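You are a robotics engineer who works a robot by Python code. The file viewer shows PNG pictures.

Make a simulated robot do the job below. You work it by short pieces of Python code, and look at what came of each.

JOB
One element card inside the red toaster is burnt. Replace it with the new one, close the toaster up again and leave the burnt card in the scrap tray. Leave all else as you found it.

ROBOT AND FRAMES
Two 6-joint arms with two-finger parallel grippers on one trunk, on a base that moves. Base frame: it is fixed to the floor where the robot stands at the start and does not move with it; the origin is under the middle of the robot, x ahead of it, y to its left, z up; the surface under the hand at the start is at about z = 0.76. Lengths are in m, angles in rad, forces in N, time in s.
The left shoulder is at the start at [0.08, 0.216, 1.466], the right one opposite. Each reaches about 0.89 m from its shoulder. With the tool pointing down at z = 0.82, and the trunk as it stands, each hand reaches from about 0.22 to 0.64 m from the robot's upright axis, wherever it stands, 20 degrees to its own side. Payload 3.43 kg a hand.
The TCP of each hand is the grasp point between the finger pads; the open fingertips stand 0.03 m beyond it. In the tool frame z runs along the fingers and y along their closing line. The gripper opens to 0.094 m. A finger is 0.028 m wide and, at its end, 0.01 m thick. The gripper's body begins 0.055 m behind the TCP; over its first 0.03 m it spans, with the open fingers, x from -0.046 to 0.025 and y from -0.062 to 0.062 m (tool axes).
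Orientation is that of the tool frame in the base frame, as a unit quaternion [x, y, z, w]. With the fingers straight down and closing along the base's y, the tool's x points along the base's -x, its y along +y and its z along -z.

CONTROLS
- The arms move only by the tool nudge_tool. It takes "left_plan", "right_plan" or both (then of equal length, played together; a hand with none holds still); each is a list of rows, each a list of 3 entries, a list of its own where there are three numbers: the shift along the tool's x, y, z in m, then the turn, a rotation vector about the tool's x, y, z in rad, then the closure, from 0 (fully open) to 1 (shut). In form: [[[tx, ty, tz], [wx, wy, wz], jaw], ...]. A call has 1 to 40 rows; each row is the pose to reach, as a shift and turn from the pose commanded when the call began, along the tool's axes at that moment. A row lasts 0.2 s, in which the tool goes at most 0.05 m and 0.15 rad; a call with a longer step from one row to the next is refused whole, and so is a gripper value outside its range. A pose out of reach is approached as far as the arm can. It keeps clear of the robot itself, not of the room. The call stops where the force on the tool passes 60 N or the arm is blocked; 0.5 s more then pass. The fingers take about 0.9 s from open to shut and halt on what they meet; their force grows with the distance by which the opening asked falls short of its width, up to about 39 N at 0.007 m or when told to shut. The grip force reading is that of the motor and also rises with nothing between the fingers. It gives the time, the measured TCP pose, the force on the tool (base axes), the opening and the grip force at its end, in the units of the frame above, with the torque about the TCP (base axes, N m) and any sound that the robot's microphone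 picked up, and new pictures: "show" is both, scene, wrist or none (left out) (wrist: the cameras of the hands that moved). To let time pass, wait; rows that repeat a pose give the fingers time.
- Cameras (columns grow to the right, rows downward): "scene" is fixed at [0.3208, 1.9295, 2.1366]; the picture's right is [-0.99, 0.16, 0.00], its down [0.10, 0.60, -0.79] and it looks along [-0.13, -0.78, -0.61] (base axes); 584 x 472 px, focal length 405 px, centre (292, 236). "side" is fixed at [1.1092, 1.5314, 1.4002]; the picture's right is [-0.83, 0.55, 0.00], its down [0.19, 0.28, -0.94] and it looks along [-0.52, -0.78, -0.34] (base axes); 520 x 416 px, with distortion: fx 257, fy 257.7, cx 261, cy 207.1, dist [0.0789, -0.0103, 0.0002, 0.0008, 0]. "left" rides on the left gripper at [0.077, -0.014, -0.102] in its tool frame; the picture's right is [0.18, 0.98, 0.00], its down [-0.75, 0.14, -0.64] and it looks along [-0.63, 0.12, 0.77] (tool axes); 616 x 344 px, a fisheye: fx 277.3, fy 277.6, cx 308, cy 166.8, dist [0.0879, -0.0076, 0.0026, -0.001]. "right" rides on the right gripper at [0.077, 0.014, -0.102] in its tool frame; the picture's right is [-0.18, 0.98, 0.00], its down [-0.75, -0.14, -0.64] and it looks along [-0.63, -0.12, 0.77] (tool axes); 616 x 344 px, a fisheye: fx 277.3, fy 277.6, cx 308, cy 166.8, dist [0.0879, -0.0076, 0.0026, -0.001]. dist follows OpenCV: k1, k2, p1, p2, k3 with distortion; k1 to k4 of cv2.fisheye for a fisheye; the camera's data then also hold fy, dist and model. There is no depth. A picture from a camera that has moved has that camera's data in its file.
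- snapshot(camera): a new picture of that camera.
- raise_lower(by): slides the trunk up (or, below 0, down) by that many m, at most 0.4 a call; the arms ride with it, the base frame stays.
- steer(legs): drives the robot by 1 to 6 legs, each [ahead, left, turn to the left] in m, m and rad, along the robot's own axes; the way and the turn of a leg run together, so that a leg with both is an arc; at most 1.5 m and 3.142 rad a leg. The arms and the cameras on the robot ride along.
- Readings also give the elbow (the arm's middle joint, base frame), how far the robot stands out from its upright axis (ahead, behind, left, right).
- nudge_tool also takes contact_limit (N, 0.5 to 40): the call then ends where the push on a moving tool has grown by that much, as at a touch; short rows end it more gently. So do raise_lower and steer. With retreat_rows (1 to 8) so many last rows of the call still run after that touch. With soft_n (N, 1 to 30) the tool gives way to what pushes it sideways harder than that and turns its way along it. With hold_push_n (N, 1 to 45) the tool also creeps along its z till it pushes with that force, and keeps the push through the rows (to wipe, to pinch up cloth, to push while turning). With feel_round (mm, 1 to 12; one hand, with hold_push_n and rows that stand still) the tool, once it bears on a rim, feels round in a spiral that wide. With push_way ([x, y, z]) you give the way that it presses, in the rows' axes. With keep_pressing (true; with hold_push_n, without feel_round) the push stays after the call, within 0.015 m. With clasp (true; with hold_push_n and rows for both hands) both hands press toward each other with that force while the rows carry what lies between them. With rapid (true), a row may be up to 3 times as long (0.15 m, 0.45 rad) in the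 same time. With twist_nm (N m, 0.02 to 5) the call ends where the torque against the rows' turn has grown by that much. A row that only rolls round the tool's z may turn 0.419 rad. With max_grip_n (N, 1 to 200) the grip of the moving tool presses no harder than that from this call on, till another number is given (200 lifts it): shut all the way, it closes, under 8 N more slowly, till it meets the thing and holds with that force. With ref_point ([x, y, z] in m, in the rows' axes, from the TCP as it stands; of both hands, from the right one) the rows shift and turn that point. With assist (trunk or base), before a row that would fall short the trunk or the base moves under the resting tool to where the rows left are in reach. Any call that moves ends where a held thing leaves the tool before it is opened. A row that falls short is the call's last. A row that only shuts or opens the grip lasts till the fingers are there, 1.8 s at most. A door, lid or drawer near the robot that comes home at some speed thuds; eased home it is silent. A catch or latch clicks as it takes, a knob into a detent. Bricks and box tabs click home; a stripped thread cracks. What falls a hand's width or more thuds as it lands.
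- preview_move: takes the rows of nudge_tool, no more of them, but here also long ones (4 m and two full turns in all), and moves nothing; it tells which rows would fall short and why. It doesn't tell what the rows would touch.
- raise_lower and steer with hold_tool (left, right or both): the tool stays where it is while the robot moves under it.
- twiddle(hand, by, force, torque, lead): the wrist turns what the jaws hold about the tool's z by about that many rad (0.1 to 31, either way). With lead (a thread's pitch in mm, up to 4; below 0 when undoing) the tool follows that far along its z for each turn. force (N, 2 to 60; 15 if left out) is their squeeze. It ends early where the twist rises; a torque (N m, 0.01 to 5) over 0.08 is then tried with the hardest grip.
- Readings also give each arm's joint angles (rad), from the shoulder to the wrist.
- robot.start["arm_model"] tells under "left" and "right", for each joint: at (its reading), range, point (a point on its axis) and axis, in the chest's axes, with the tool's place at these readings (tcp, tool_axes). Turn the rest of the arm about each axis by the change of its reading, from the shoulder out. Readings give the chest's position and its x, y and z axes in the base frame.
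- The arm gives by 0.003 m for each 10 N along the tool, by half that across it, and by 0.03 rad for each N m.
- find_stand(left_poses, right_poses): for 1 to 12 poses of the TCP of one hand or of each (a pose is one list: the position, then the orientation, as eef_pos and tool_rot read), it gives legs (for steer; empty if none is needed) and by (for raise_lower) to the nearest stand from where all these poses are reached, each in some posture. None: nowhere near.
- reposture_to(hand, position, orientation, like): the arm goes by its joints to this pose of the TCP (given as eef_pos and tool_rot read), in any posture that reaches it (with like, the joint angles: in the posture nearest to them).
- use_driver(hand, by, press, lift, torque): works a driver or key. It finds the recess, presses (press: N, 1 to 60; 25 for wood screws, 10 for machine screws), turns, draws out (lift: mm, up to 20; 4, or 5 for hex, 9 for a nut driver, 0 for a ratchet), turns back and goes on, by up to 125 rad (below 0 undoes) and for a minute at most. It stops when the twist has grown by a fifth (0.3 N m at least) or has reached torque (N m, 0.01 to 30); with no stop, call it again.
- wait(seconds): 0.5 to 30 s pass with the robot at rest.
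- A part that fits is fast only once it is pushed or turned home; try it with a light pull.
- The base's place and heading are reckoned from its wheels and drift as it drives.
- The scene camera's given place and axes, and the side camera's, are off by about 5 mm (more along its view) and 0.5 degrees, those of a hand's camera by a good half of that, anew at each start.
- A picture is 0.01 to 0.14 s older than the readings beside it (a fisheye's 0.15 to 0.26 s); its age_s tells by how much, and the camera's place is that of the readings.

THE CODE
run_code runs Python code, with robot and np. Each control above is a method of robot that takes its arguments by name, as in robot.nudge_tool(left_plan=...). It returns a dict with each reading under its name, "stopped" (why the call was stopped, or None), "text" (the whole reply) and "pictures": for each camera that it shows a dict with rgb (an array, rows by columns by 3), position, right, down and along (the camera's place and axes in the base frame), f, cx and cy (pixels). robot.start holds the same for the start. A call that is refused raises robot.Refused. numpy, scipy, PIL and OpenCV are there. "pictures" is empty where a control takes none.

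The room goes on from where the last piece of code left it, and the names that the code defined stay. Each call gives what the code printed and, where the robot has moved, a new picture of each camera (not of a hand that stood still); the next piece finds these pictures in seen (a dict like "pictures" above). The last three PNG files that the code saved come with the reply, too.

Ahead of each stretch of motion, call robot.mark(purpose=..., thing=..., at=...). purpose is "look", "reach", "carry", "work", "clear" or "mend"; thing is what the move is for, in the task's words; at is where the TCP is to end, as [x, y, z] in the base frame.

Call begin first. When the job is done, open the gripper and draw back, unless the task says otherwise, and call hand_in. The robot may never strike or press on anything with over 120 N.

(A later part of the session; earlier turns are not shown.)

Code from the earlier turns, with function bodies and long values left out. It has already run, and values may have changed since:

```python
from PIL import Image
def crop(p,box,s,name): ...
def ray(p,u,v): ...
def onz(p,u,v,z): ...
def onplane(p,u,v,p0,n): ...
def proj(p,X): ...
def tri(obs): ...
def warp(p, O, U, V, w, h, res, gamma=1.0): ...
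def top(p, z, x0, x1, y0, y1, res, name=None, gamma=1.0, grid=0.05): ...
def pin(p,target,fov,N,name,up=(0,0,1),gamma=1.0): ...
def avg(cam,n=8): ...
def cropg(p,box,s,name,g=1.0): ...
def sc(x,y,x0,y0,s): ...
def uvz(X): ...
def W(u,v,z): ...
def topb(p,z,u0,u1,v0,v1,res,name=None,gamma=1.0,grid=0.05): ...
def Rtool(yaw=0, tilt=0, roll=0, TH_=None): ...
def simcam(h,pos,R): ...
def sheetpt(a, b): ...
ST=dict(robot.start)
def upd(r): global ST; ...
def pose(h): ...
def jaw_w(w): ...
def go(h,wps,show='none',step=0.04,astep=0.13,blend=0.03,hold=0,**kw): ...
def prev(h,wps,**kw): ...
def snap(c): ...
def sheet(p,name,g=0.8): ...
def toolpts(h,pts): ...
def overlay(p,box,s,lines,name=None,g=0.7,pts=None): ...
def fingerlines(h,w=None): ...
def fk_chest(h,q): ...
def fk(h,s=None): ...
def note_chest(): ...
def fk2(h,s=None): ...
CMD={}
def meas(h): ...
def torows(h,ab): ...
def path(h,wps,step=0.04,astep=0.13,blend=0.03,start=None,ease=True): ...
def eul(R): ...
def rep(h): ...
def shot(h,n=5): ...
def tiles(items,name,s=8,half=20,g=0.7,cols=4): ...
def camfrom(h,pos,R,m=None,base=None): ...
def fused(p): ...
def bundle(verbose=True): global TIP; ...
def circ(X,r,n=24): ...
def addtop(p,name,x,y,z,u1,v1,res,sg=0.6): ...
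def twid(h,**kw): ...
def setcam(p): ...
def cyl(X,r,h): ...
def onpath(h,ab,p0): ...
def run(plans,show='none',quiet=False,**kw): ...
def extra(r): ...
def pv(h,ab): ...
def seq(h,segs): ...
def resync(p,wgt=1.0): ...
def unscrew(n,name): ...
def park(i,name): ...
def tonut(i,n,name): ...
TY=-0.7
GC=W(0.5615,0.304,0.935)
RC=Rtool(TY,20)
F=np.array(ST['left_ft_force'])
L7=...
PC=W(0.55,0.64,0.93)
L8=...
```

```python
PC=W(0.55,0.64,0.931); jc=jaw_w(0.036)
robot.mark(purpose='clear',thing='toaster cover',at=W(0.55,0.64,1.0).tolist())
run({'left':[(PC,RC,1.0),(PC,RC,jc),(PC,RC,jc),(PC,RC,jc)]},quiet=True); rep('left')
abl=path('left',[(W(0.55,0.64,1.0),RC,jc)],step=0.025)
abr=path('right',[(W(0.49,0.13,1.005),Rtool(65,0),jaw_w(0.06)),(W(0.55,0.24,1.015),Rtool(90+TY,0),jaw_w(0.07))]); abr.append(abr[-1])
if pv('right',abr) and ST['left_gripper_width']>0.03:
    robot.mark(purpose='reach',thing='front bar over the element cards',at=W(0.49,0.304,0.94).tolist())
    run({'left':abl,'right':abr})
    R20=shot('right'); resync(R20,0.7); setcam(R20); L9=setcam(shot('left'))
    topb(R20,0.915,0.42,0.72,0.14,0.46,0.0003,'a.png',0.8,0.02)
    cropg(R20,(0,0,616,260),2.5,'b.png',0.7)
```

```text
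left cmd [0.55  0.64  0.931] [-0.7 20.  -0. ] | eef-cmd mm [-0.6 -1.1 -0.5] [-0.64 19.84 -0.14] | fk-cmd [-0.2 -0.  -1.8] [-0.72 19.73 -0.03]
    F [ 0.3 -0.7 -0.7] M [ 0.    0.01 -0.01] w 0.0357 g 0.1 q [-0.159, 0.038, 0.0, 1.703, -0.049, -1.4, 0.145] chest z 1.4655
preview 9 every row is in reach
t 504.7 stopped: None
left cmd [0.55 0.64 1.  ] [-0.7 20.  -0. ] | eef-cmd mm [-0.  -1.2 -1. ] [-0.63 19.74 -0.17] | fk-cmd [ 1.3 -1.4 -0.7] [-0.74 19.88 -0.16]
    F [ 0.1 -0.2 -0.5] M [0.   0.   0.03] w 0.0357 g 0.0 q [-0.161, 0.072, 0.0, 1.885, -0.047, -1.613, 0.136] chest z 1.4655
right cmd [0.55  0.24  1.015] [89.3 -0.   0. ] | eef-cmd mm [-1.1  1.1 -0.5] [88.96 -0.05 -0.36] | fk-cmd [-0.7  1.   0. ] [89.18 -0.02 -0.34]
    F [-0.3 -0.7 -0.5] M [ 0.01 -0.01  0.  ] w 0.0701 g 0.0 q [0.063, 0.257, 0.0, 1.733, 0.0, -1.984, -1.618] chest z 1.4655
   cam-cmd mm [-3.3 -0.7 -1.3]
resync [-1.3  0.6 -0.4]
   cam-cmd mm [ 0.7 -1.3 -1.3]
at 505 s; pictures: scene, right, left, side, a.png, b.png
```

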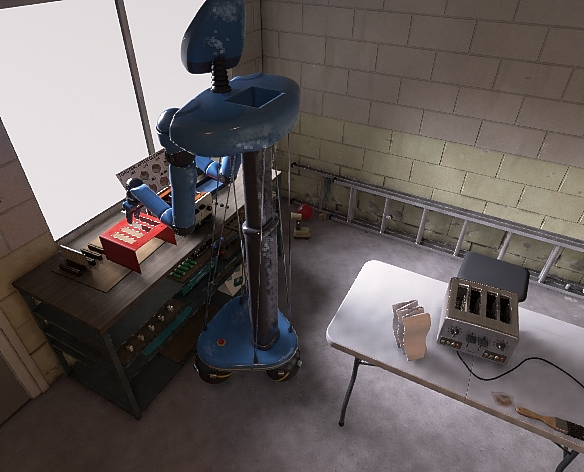

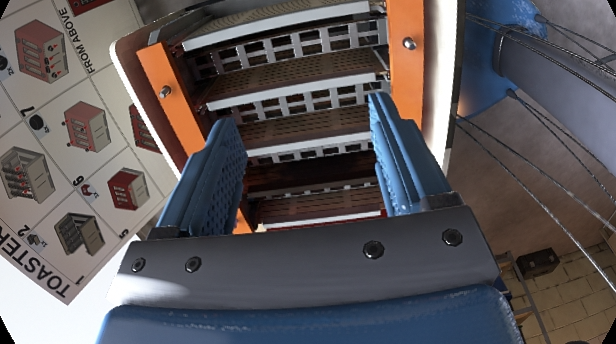

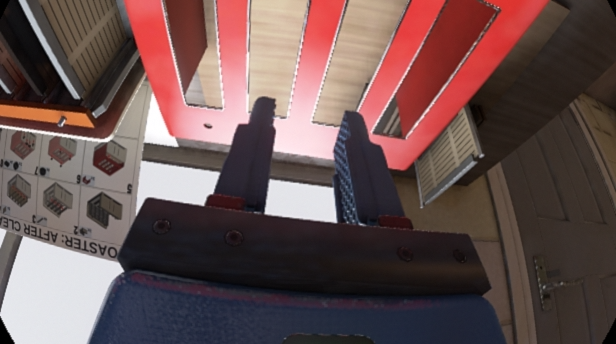

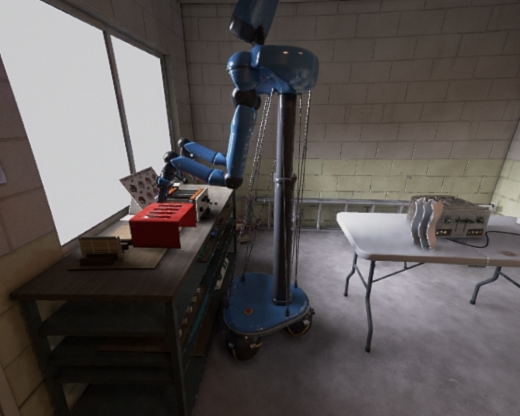

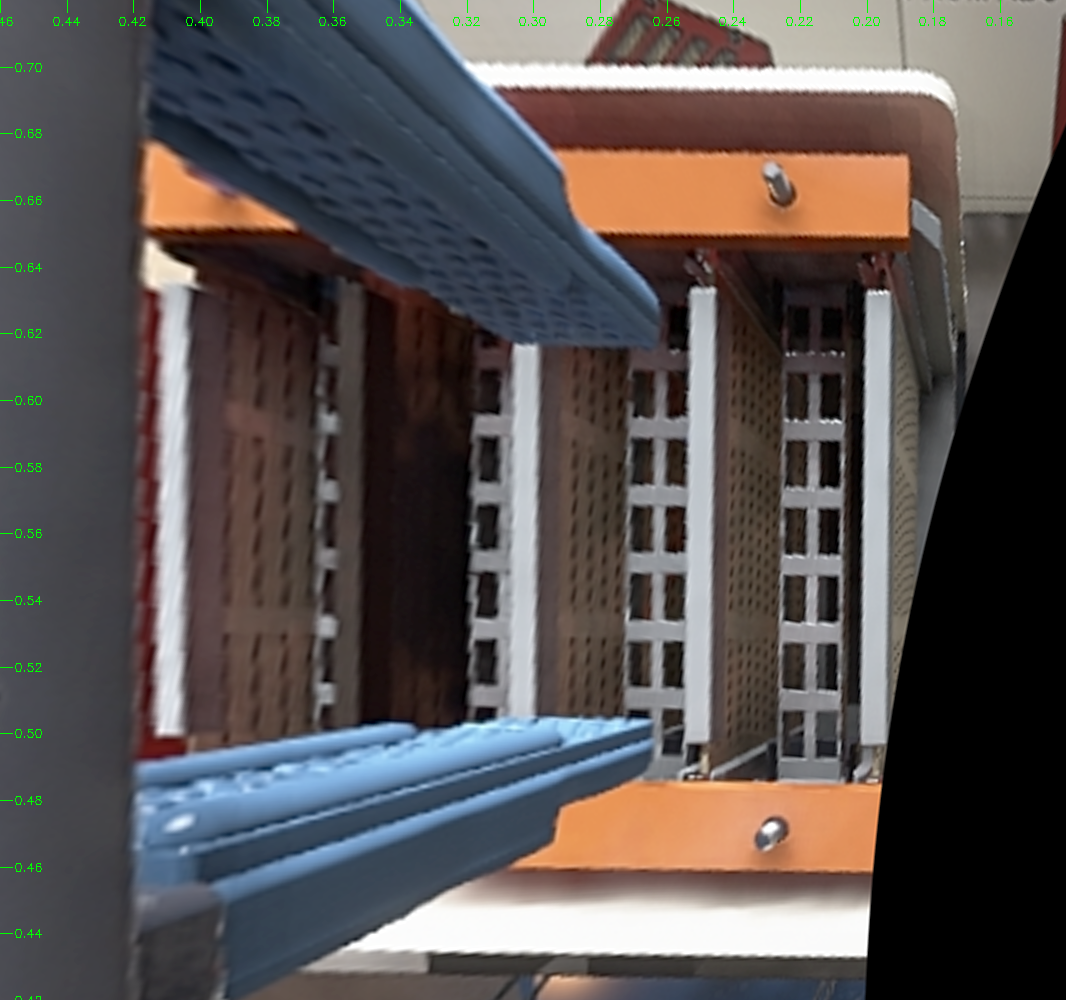

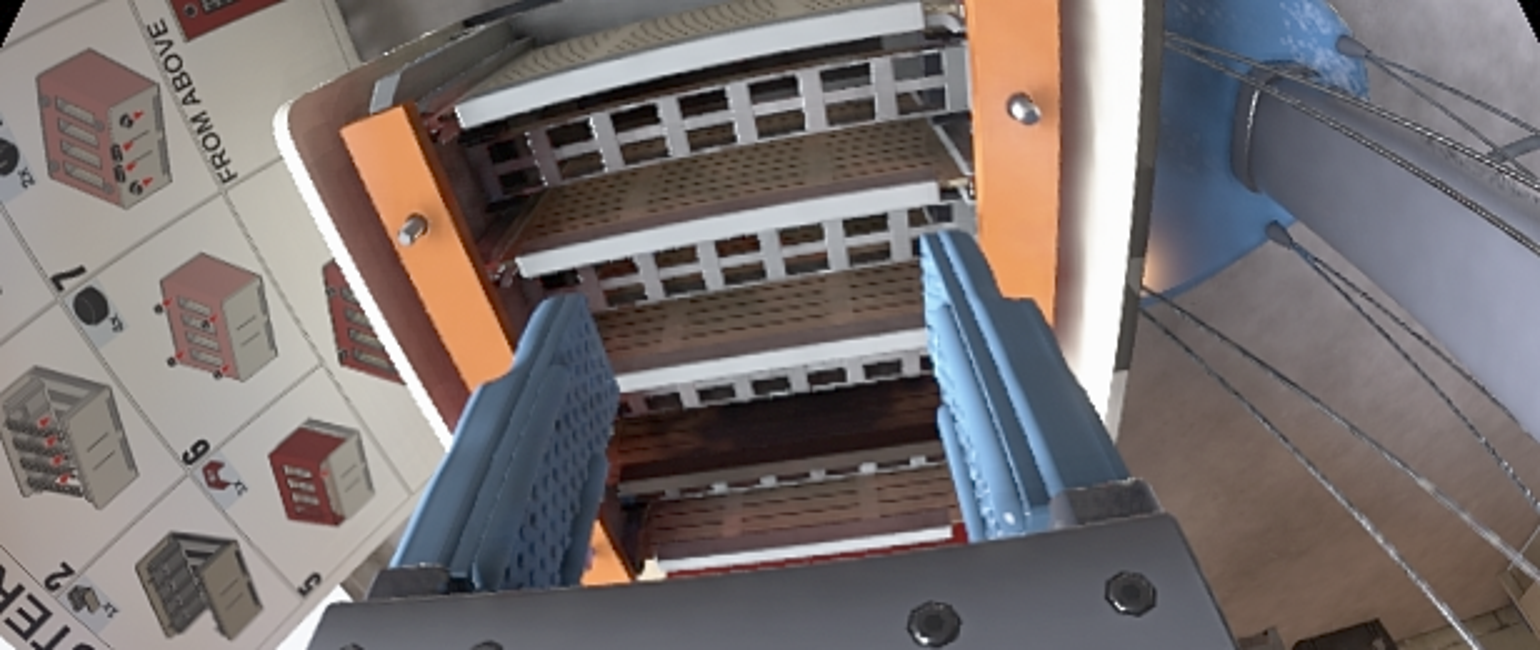

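```python
print(uvz(R20['position']),uvz(L9['position']))
a=topb(R20,0.921,0.425,0.515,0.17,0.32,0.00012,None,0.8,0.01); b=topb(R20,0.921,0.62,0.71,0.17,0.32,0.00012,None,0.8,0.01)
Image.fromarray(np.vstack([b,a])).save('a.png')
a=topb(L9,0.921,0.55,0.71,0.28,0.46,0.00025,None,0.8,0.01); b=topb(L7,0.921,0.55,0.71,0.22,0.40,0.00025,None,0.8,0.01)
Image.fromarray(np.hstack([a,b])).save('b.png')
a=cropg(L9,(0,20,160,170),5,None,0.7); b=cropg(L8,(0,70,160,220),5,None,0.7)
Image.fromarray(np.hstack([a,b])).save('c.png')
```

```text
[0.5304 0.165  1.1138] [0.4413 0.6273 1.0702]
at 505 s; pictures: a.png, b.png, c.png
```

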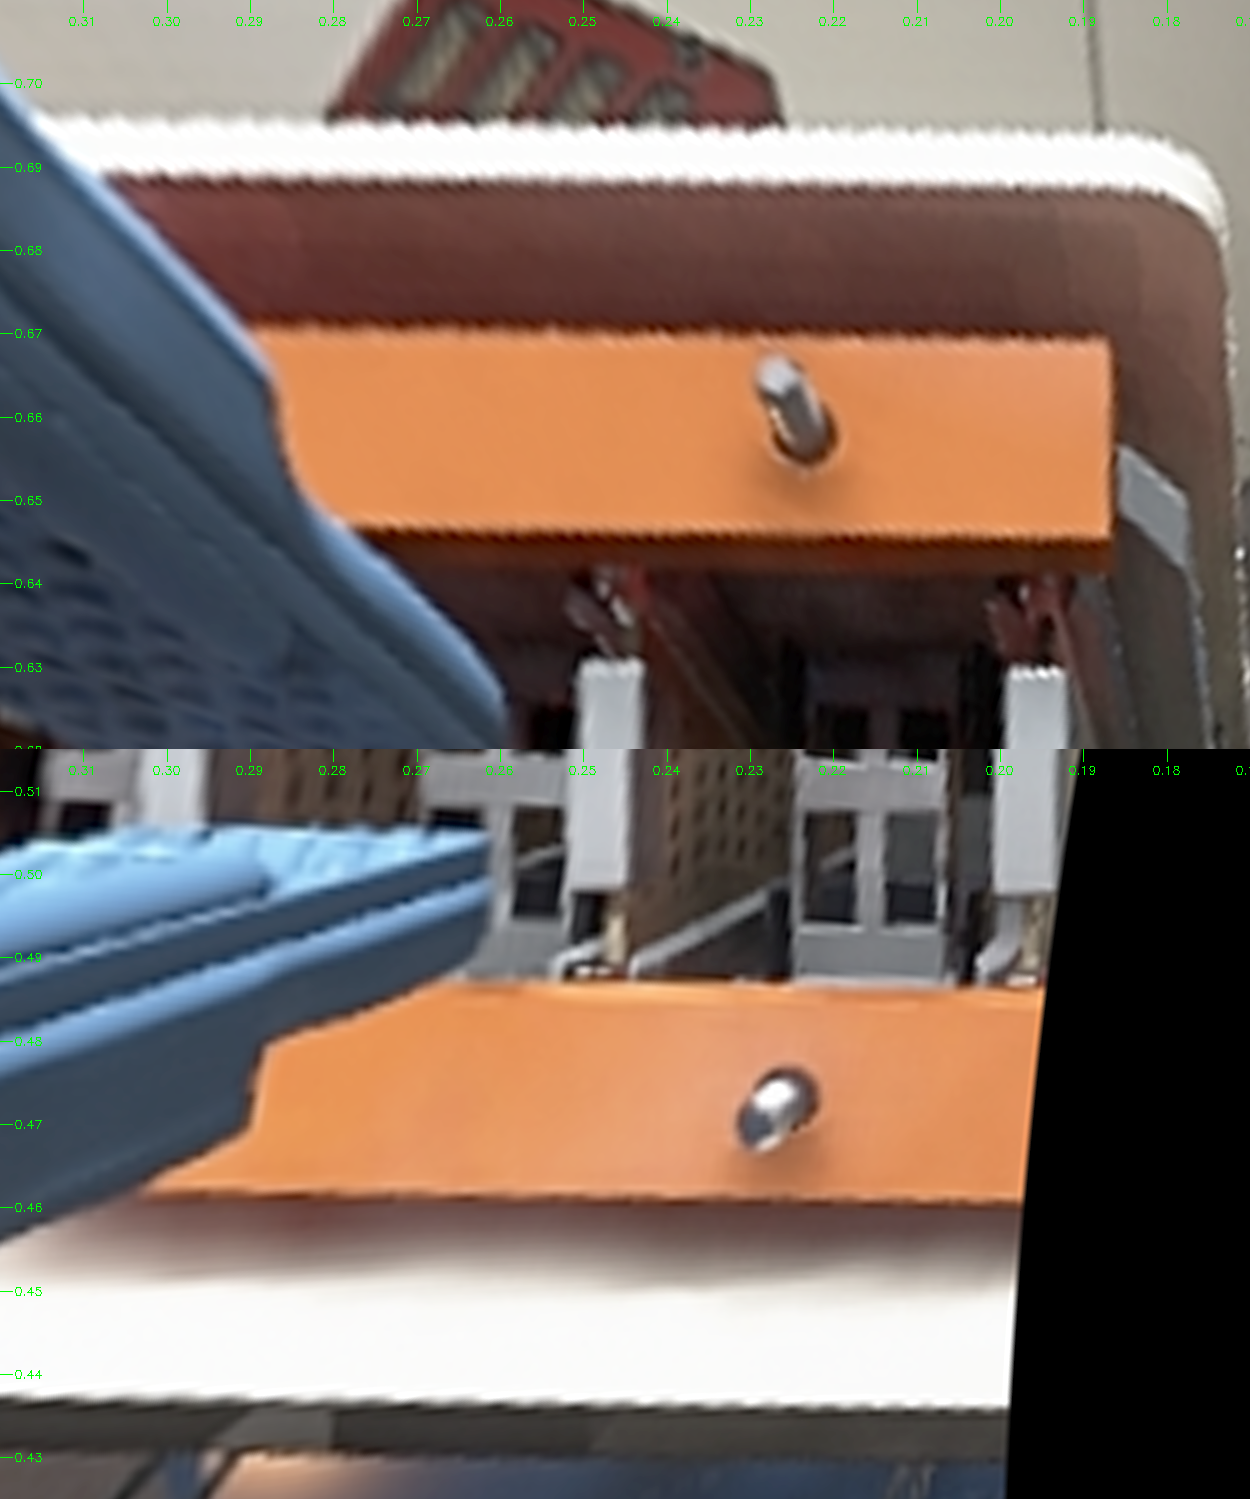

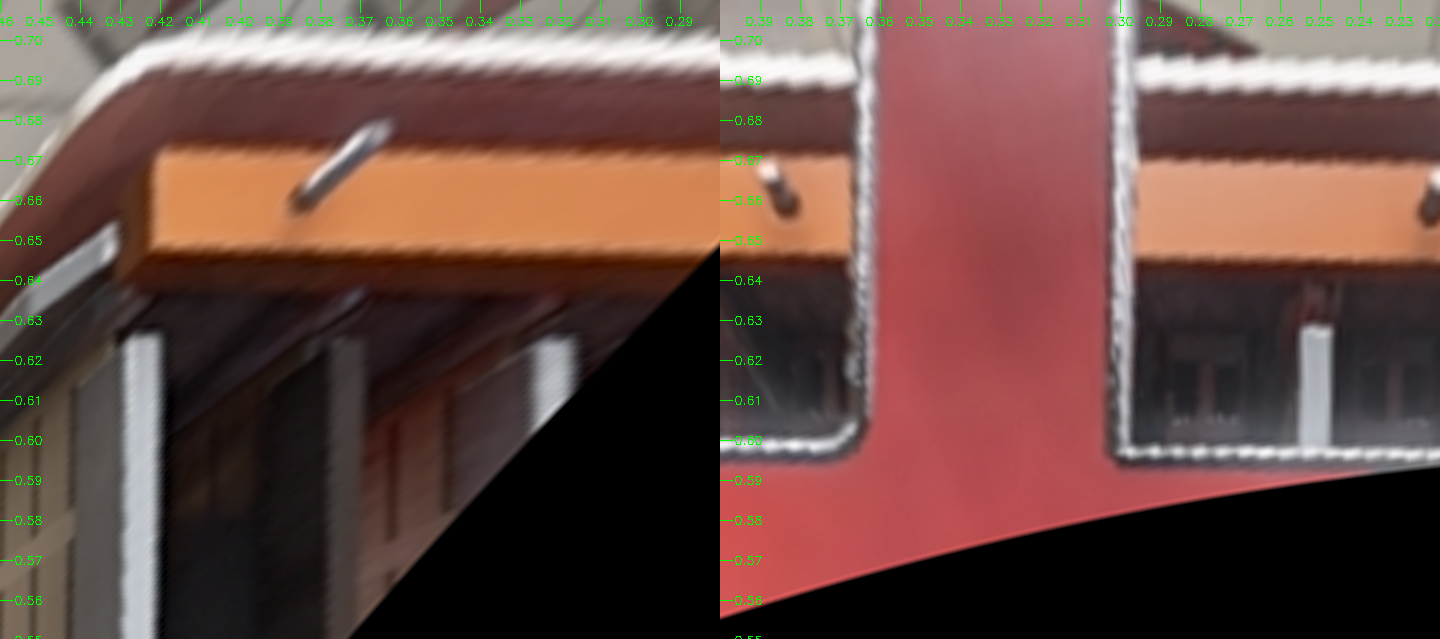

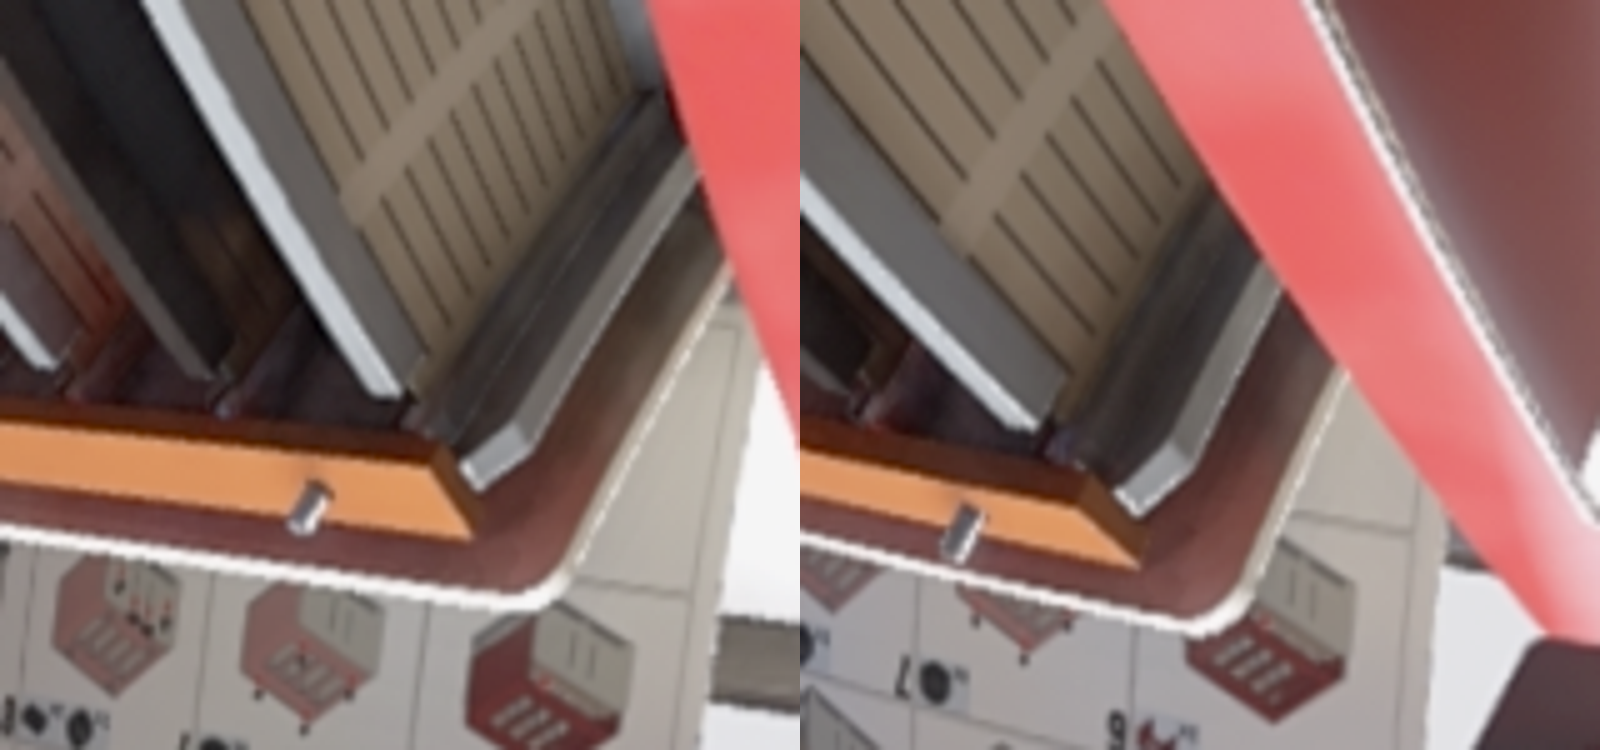

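```python
RBAR=Rtool(90+TY,0); jb=jaw_w(0.030)
go('right',[(W(0.485,0.295,0.985),RBAR,jb),(W(0.4737,0.3052,0.962),RBAR,jb)],step=0.03,hold=2)
R21=shot('right'); resync(R21,0.7); setcam(R21)
topb(R21,0.921,0.425,0.525,0.23,0.43,0.00015,'a.png',0.8,0.01)
```

```text
t 506.6 stopped: None
right cmd [0.4737 0.3052 0.962 ] [89.3 -0.   0. ] | eef-cmd mm [ 0.2 -0.5  0.1] [88.96 -0.15 -0.31] | fk-cmd [1.1 0.6 0.9] [89.13 -0.12 -0.36]
    F [0.2 0.  0.2] M [0.02 0.04 0.01] w 0.0413 g 0.1 q [-0.106, 0.026, 0.0, 1.861, -0.003, -1.881, -1.449] chest z 1.4655
   cam-cmd mm [-0.2 -0.5  1.2]
resync [ 0.8 -0.   0.8]
at 507 s; pictures: scene, right, side, a.png
```

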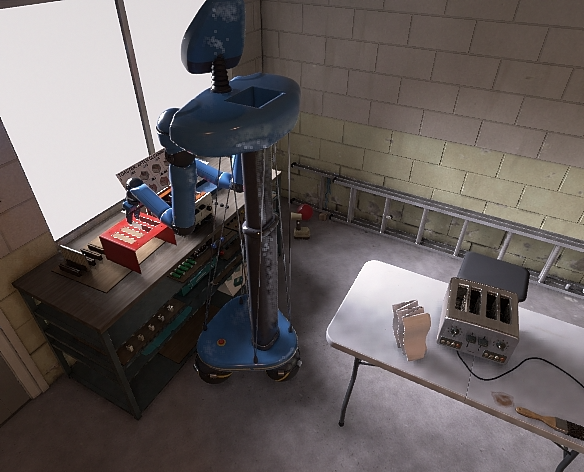

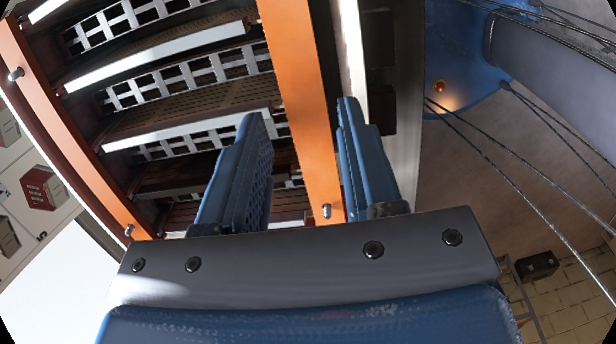

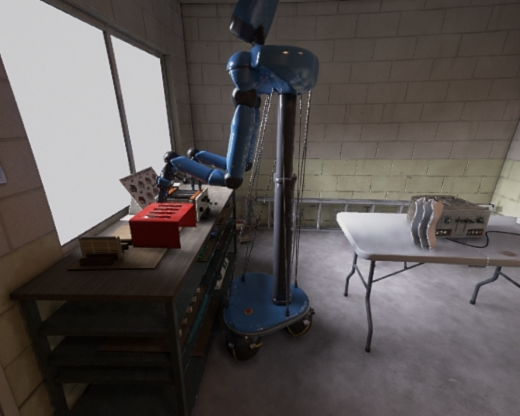

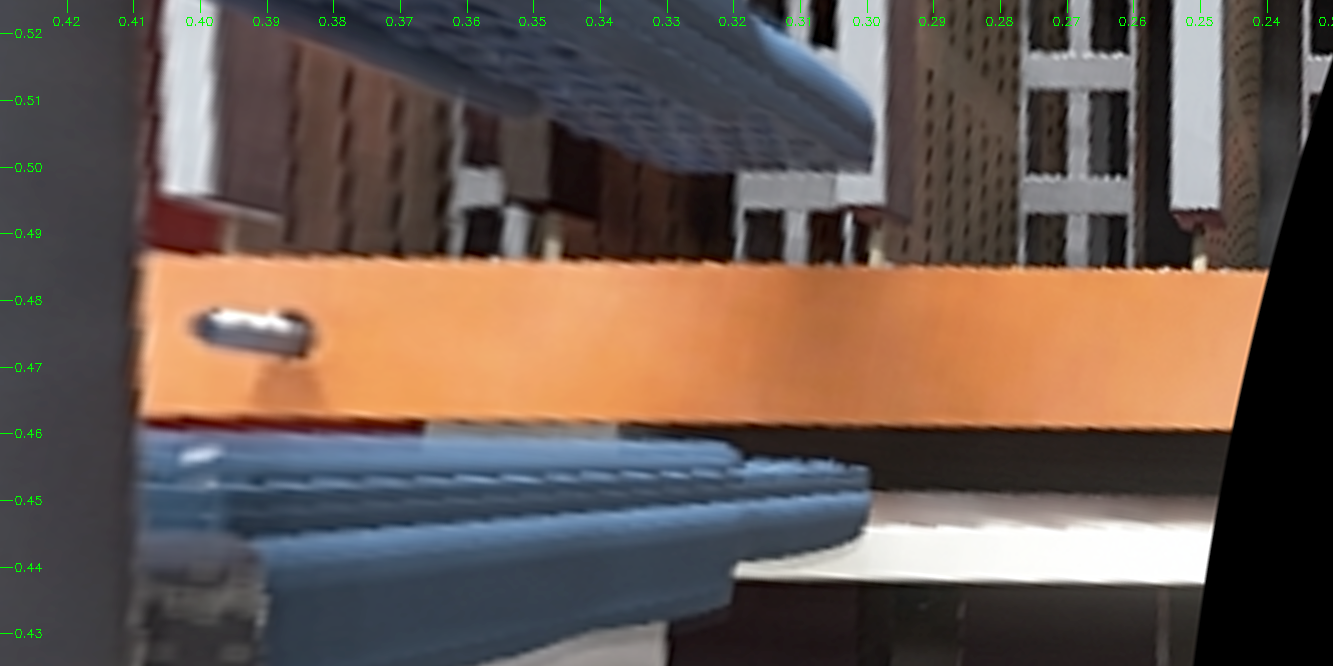

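```python
GB1=W(0.4733,0.3052,0.9395)
go('right',[(W(0.4733,0.3052,0.955),RBAR,jb)],step=0.004,ease=False) if 0 else None
run({'right':path('right',[(W(0.4733,0.3052,0.955),RBAR,jb)],step=0.004)})
if ST['right_gripper_width']<0.032:
    go('right',[(GB1,RBAR,jb)],step=0.005,contact_limit=4)
    R22=setcam(shot('right'))
    topb(R22,0.921,0.425,0.525,0.23,0.43,0.00015,'a.png',0.8,0.01)
```

```text
t 508.0 stopped: None
right cmd [0.4733 0.3052 0.955 ] [89.3 -0.   0. ] | eef-cmd mm [-0.3 -0.3 -0.2] [88.96 -0.2  -0.15] | fk-cmd [-0.   0.1 -0.9] [89.13 -0.15 -0.19]
    F [-0.5 -1.   0.4] M [-0.02 -0.03  0.02] w 0.0299 g 0.0 q [-0.105, 0.019, 0.0, 1.841, -0.003, -1.857, -1.45] chest z 1.4655
t 509.3 stopped: None
right cmd [0.4733 0.3052 0.9395] [89.3 -0.   0. ] | eef-cmd mm [ 0.8 -1.1 -0.1] [88.96 -0.2  -0.15] | fk-cmd [ 0.4 -0.7  0.2] [89.14 -0.15 -0.19]
    F [-0.   0.7 -0.8] M [ 0.03 -0.   -0.04] w 0.0299 g 0.0 q [-0.103, 0.014, 0.0, 1.801, -0.003, -1.812, -1.452] chest z 1.4655
   cam-cmd mm [-1.  -1.9 -0.9]
at 509 s; pictures: scene, right, side, a.png
```

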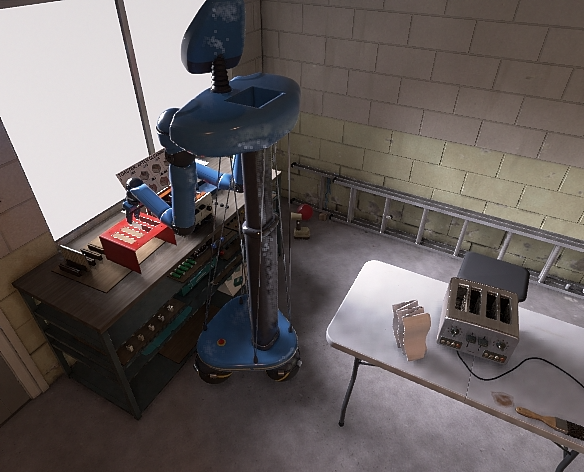

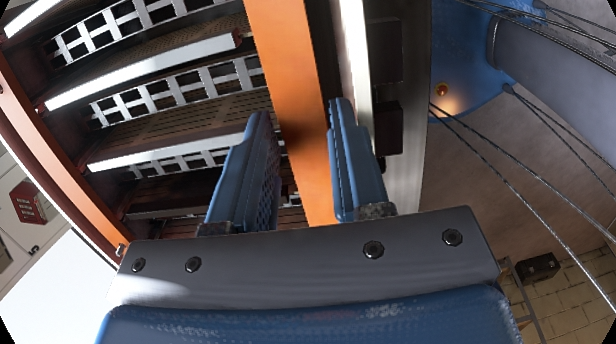

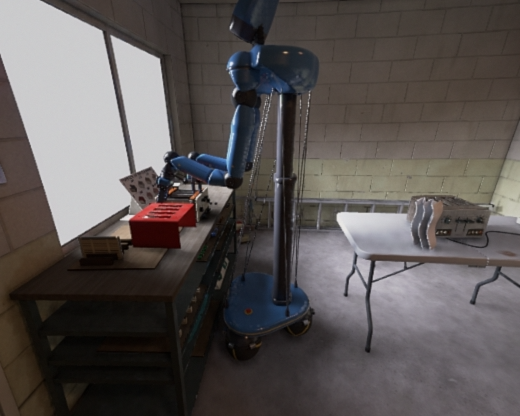

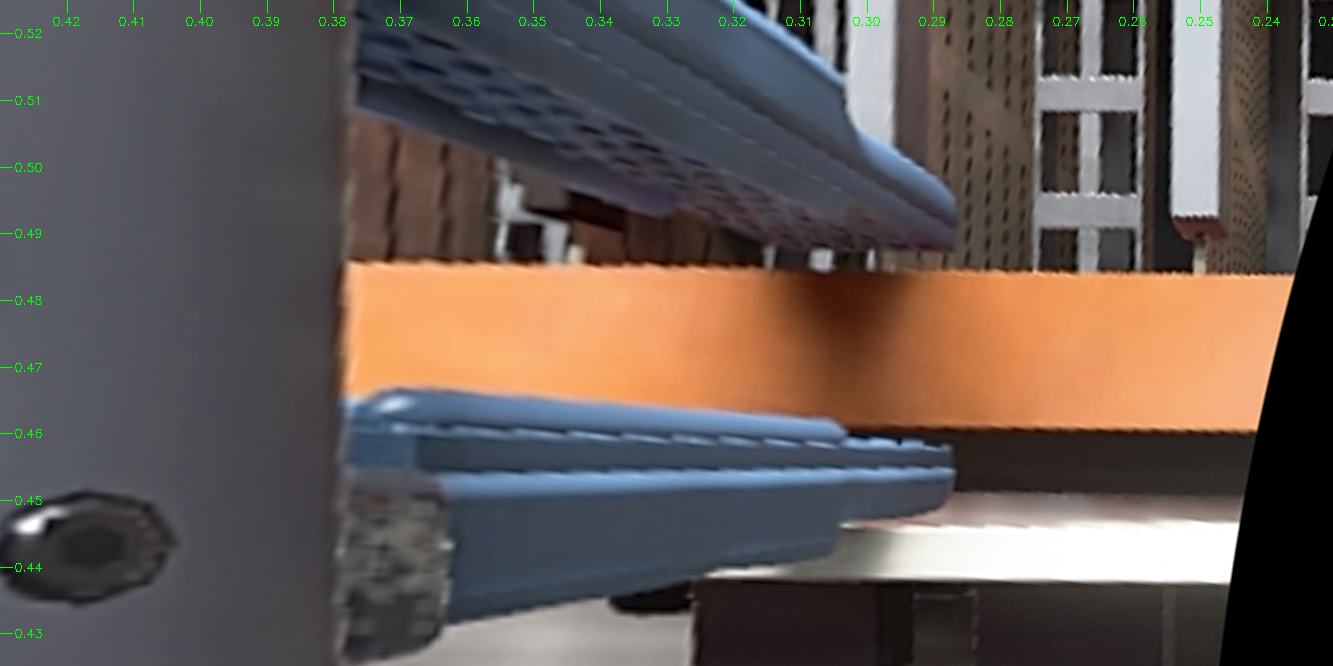

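```python
run({'right':[(GB1,RBAR,1.0)]},max_grip_n=25)
R23=setcam(shot('right'))
PB1=(0.395,-0.075); PB2=(0.445,-0.075)
robot.mark(purpose='carry',thing='front bar to the bench in front of the scrap tray',at=W(*PB1,0.79).tolist())
go('right',[(GB1+[0,0,0.022],RBAR,1)],step=0.006,contact_limit=8)
if not ST['stopped']:
    R24=setcam(shot('right'))
    ab=path('right',[(W(0.47,0.29,0.975),RBAR,1),(W(0.42,0.0,0.97),RBAR,1),(W(*PB1,0.90),RBAR,1),(W(*PB1,0.80),RBAR,1)],step=0.038)
    if pv('right',ab):
        run({'right':ab})
        go('right',[(W(*PB1,0.782),RBAR,1)],step=0.005,contact_limit=3)
        R25=setcam(shot('right'))
    Image.fromarray(np.hstack([cropg(R23,(200,0,420,240),3,None,0.7),cropg(R24,(200,0,420,240),3,None,0.7)])).save('a.png')
```

```text
t 510.1 stopped: None
right cmd [0.4733 0.3052 0.9395] [89.3 -0.   0. ] | eef-cmd mm [ 0.7 -1.  -0.5] [89.12 -0.2  -0.15] | fk-cmd [ 0.9 -0.6 -0. ] [89.25 -0.16 -0.13]
    F [-0.7  1.1  1.1] M [ 0.01 -0.01  0.  ] w 0.0233 g 22.4 q [-0.103, 0.016, 0.0, 1.798, -0.003, -1.812, -1.454] chest z 1.4655
   cam-cmd mm [-1.  -1.9 -1.3]
t 511.6 stopped: None
right cmd [0.4733 0.3052 0.9615] [89.3 -0.   0. ] | eef-cmd mm [ 0.1  0.1 -0.3] [89.12 -0.2  -0.15] | fk-cmd [ 0.6 -0.7 -0.5] [89.13 -0.15 -0.19]
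    F [-0.7 -0.3 -0.1] M [0.02 0.   0.02] w 0.0233 g 21.6 q [-0.103, 0.024, 0.0, 1.857, -0.003, -1.878, -1.452] chest z 1.4655
   cam-cmd mm [-1.7 -1.3 -1.2]
preview 15 every row is in reach
t 515.1 stopped: None
right cmd [ 0.395 -0.075  0.8  ] [89.3 -0.   0. ] | eef-cmd mm [-1.7 -0.1 -0.2] [89.12 -0.2  -0.15] | fk-cmd [-1.4  0.4 -0.3] [89.18 -0.22 -0.18]
    F [0.1 0.3 0.1] M [-0.01 -0.02  0.  ] w 0.0233 g 22.1 q [0.89, 0.312, 0.0, 0.965, 0.0, -1.272, -2.445] chest z 1.4655
t 516.5 stopped: stopped in row 5 (right hand): the force on the tool changed by as much as was asked; the commanded pose now lies on the row's line, as far along as the tool got
right cmd [ 0.395  -0.075   0.7897] [89.3 -0.   0. ] | eef-cmd mm [-1.  -1.4  0.3] [89.12 -0.15 -0.05] | fk-cmd [-0.7 -0.4 -0.3] [89.18 -0.18 -0.14]
    F [-0.1 -0.6 -1.2] M [ 0.03  0.03 -0.02] w 0.0233 g 22.2 q [0.89, 0.333, 0.0, 0.901, 0.0, -1.23, -2.445] chest z 1.4645
   cam-cmd mm [-2.2 -1.   0.6]
at 516 s; pictures: scene, right, side, a.png
```

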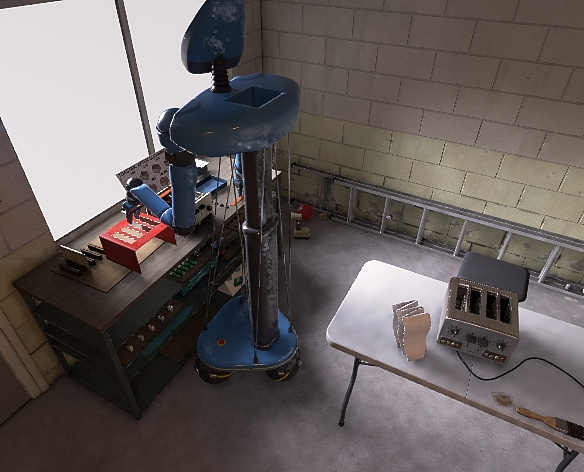

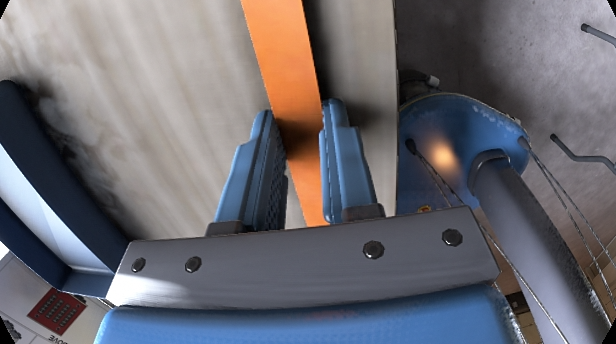

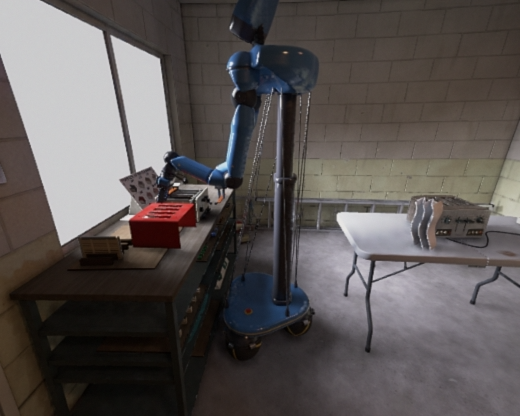

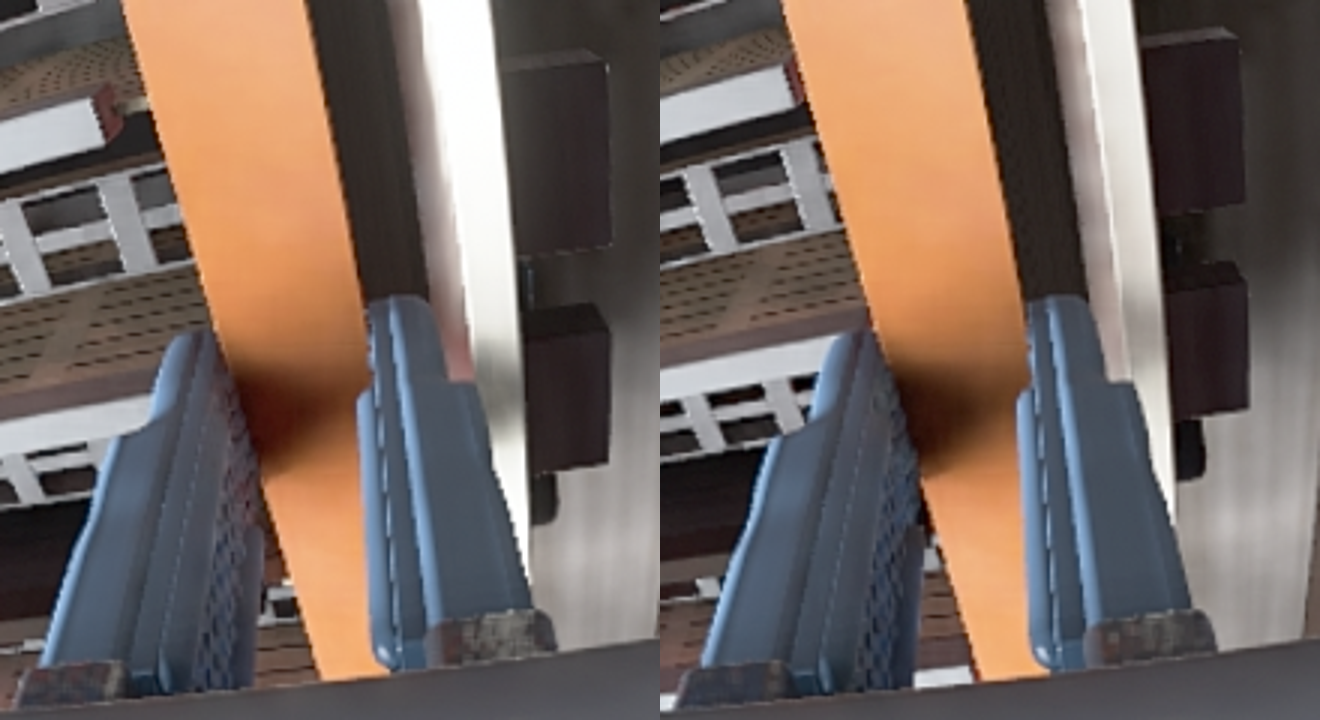

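```python
REL1=(CMD['right'][0].copy(),CMD['right'][1].copy())
c=CMD['right']; ab=[(c[0],c[1],jb)]
ab+=path('right',[(W(*PB1,0.86),RBAR,jb),(W(0.47,0.03,0.98),RBAR,jb),(W(0.645,0.285,0.985),RBAR,jb),(W(0.659,0.3032,0.958),RBAR,jb)],start=ab[-1],blend=0.02); ab.append(ab[-1])
if pv('right',ab):
    robot.mark(purpose='reach',thing='rear bar over the element cards',at=W(0.659,0.3032,0.9395).tolist())
    run({'right':ab})
    R26=shot('right'); resync(R26,0.7); setcam(R26)
    topb(R26,0.921,0.61,0.71,0.23,0.43,0.00015,'a.png',0.8,0.01)
```

```text
preview 18 every row is in reach
t 520.7 stopped: None
right cmd [0.659  0.3032 0.958 ] [89.3 -0.   0. ] | eef-cmd mm [-0.8 -0.6  2.4] [89.22 -0.15 -0.05] | fk-cmd [-0.1 -1.3  1.7] [89.11 -0.16 -0.12]
    F [ 0.1  0.7 -0.2] M [-0.06 -0.03  0.  ] w 0.0302 g 0.0 q [-0.063, 0.562, 0.0, 1.079, -0.003, -1.639, -1.491] chest z 1.4661
   cam-cmd mm [-1.  -2.   0.4]
resync [-0.4 -1.4  1.5]
at 521 s; pictures: scene, right, side, a.png
```

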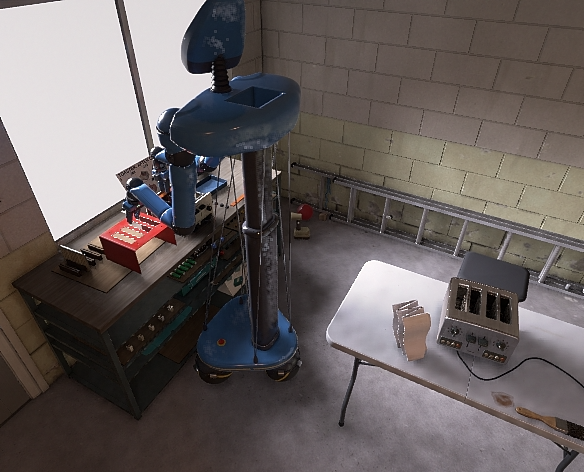

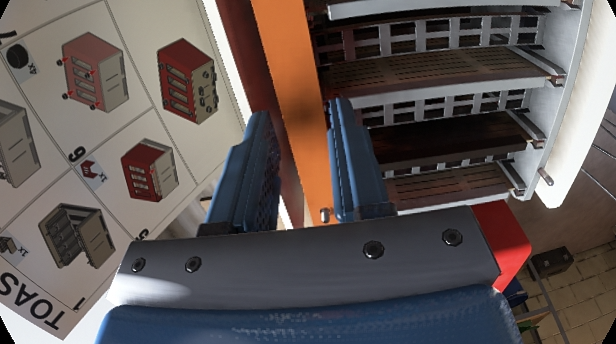

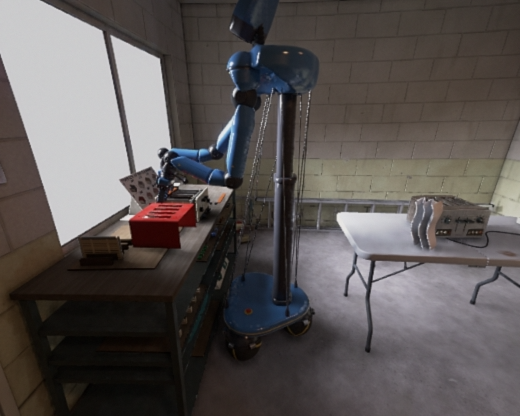

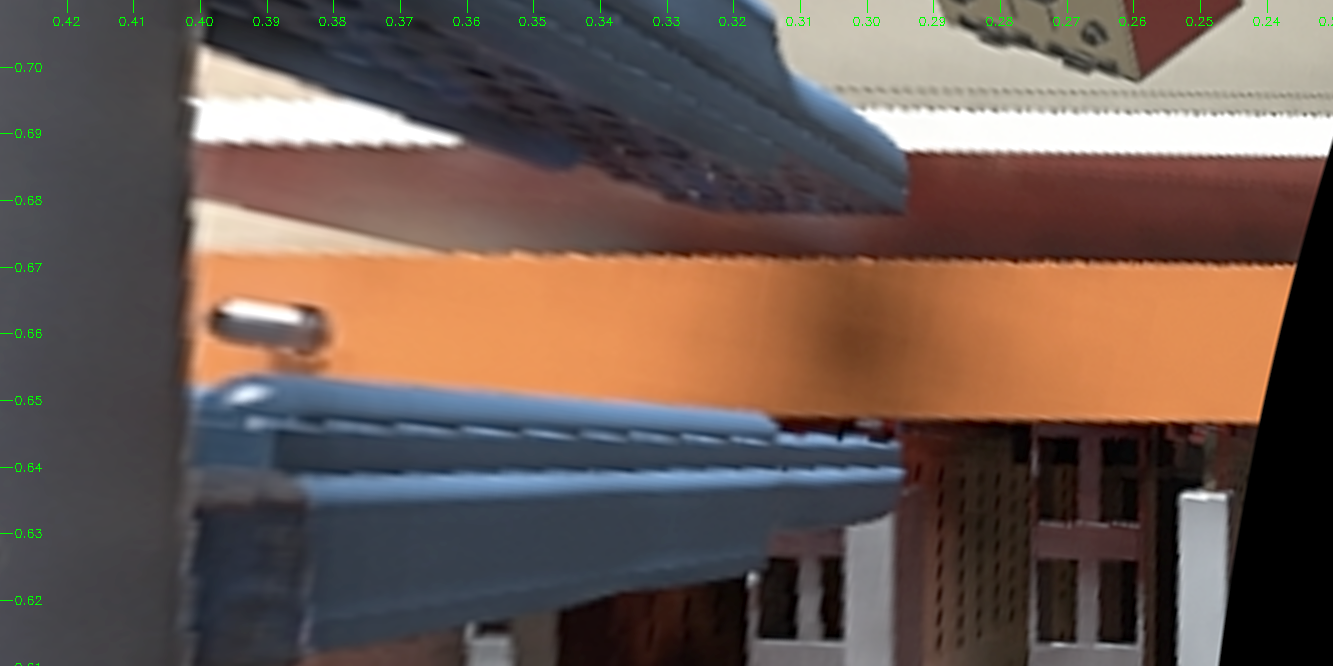

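```python
GB2=W(0.6592,0.3032,0.9395)
go('right',[(GB2,RBAR,jb)],step=0.006,contact_limit=4)
if not ST['stopped']:
    run({'right':[(GB2,RBAR,1.0)]},max_grip_n=25)
    R27=setcam(shot('right'))
    robot.mark(purpose='carry',thing='rear bar to the bench in front of the scrap tray',at=W(*PB2,0.79).tolist())
    go('right',[(GB2+[0,0,0.022],RBAR,1)],step=0.006,contact_limit=8)
    if not ST['stopped']:
        R28=setcam(shot('right'))
        ab=path('right',[(W(0.65,0.29,0.975),RBAR,1),(W(0.48,0.0,0.97),RBAR,1),(W(*PB2,0.90),RBAR,1),(W(*PB2,0.80),RBAR,1)],step=0.038)
        if pv('right',ab):
            run({'right':ab})
            go('right',[(W(*PB2,0.782),RBAR,1)],step=0.005,contact_limit=3)
            R29=setcam(shot('right'))
topb(R26,0.912,0.44,0.68,0.22,0.45,0.0002,'a.png',0.7,0.01)
```

```text
t 522.0 stopped: None
right cmd [0.6592 0.3032 0.9395] [89.3 -0.   0. ] | eef-cmd mm [-0.2 -0.5 -0.5] [89.22 -0.15 -0.05] | fk-cmd [0.5 0.4 1.5] [89.18 -0.16 -0.12]
    F [-0.6  0.1  0. ] M [ 0.02 -0.02 -0.01] w 0.0302 g 0.1 q [-0.066, 0.571, 0.0, 1.005, -0.003, -1.574, -1.489] chest z 1.4661
t 522.8 stopped: None
right cmd [0.6592 0.3032 0.9395] [89.3 -0.   0. ] | eef-cmd mm [ 0.3 -0.5 -0.6] [89.22 -0.21  0.1 ] | fk-cmd [ 0.1 -0.2  0.5] [89.24 -0.18  0.05]
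    F [-0.1  0.1  1. ] M [-0.15  0.02  0.02] w 0.023 g 21.8 q [-0.065, 0.572, 0.0, 1.0, -0.003, -1.573, -1.491] chest z 1.4661
   cam-cmd mm [-1.2 -2.1  0.3]
t 524.2 stopped: None
right cmd [0.6592 0.3032 0.9615] [89.3 -0.   0. ] | eef-cmd mm [ 0.7  0.3 -0.7] [89.22 -0.15 -0.05] | fk-cmd [0.3 0.4 0.1] [89.17 -0.17 -0.07]
    F [ 0.4 -0.4 -0.5] M [0.01 0.03 0.03] w 0.023 g 22.3 q [-0.066, 0.565, 0.0, 1.08, -0.003, -1.644, -1.489] chest z 1.4661
   cam-cmd mm [-0.8 -0.4 -1.1]
preview 16 every row is in reach
t 527.8 stopped: None
right cmd [ 0.445 -0.075  0.8  ] [89.3 -0.   0. ] | eef-cmd mm [ 0.1 -0.1 -0.8] [89.22 -0.15 -0.05] | fk-cmd [-0.2 -0.1  0.6] [89.16 -0.2  -0.04]
    F [ 0.1 -0.1 -0.1] M [0. 0. 0.] w 0.023 g 22.0 q [0.806, 0.456, 0.0, 0.737, -0.002, -1.19, -2.36] chest z 1.4661
t 529.1 stopped: stopped in row 4 (right hand): the force on the tool changed by as much as was asked; the commanded pose now lies on the row's line, as far along as the tool got
right cmd [ 0.445  -0.075   0.7897] [89.3 -0.   0. ] | eef-cmd mm [-0.5 -0.2 -1. ] [89.22 -0.1   0.05] | fk-cmd [0.2 0.6 1. ] [89.18 -0.04 -0.03]
    F [0.3 0.7 0.3] M [ 0.06 -0.01  0.01] w 0.023 g 21.9 q [0.805, 0.487, 0.0, 0.648, 0.0, -1.134, -2.36] chest z 1.4661
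   cam-cmd mm [-1.   0.8  0.7]
at 529 s; pictures: scene, right, side, a.png
```

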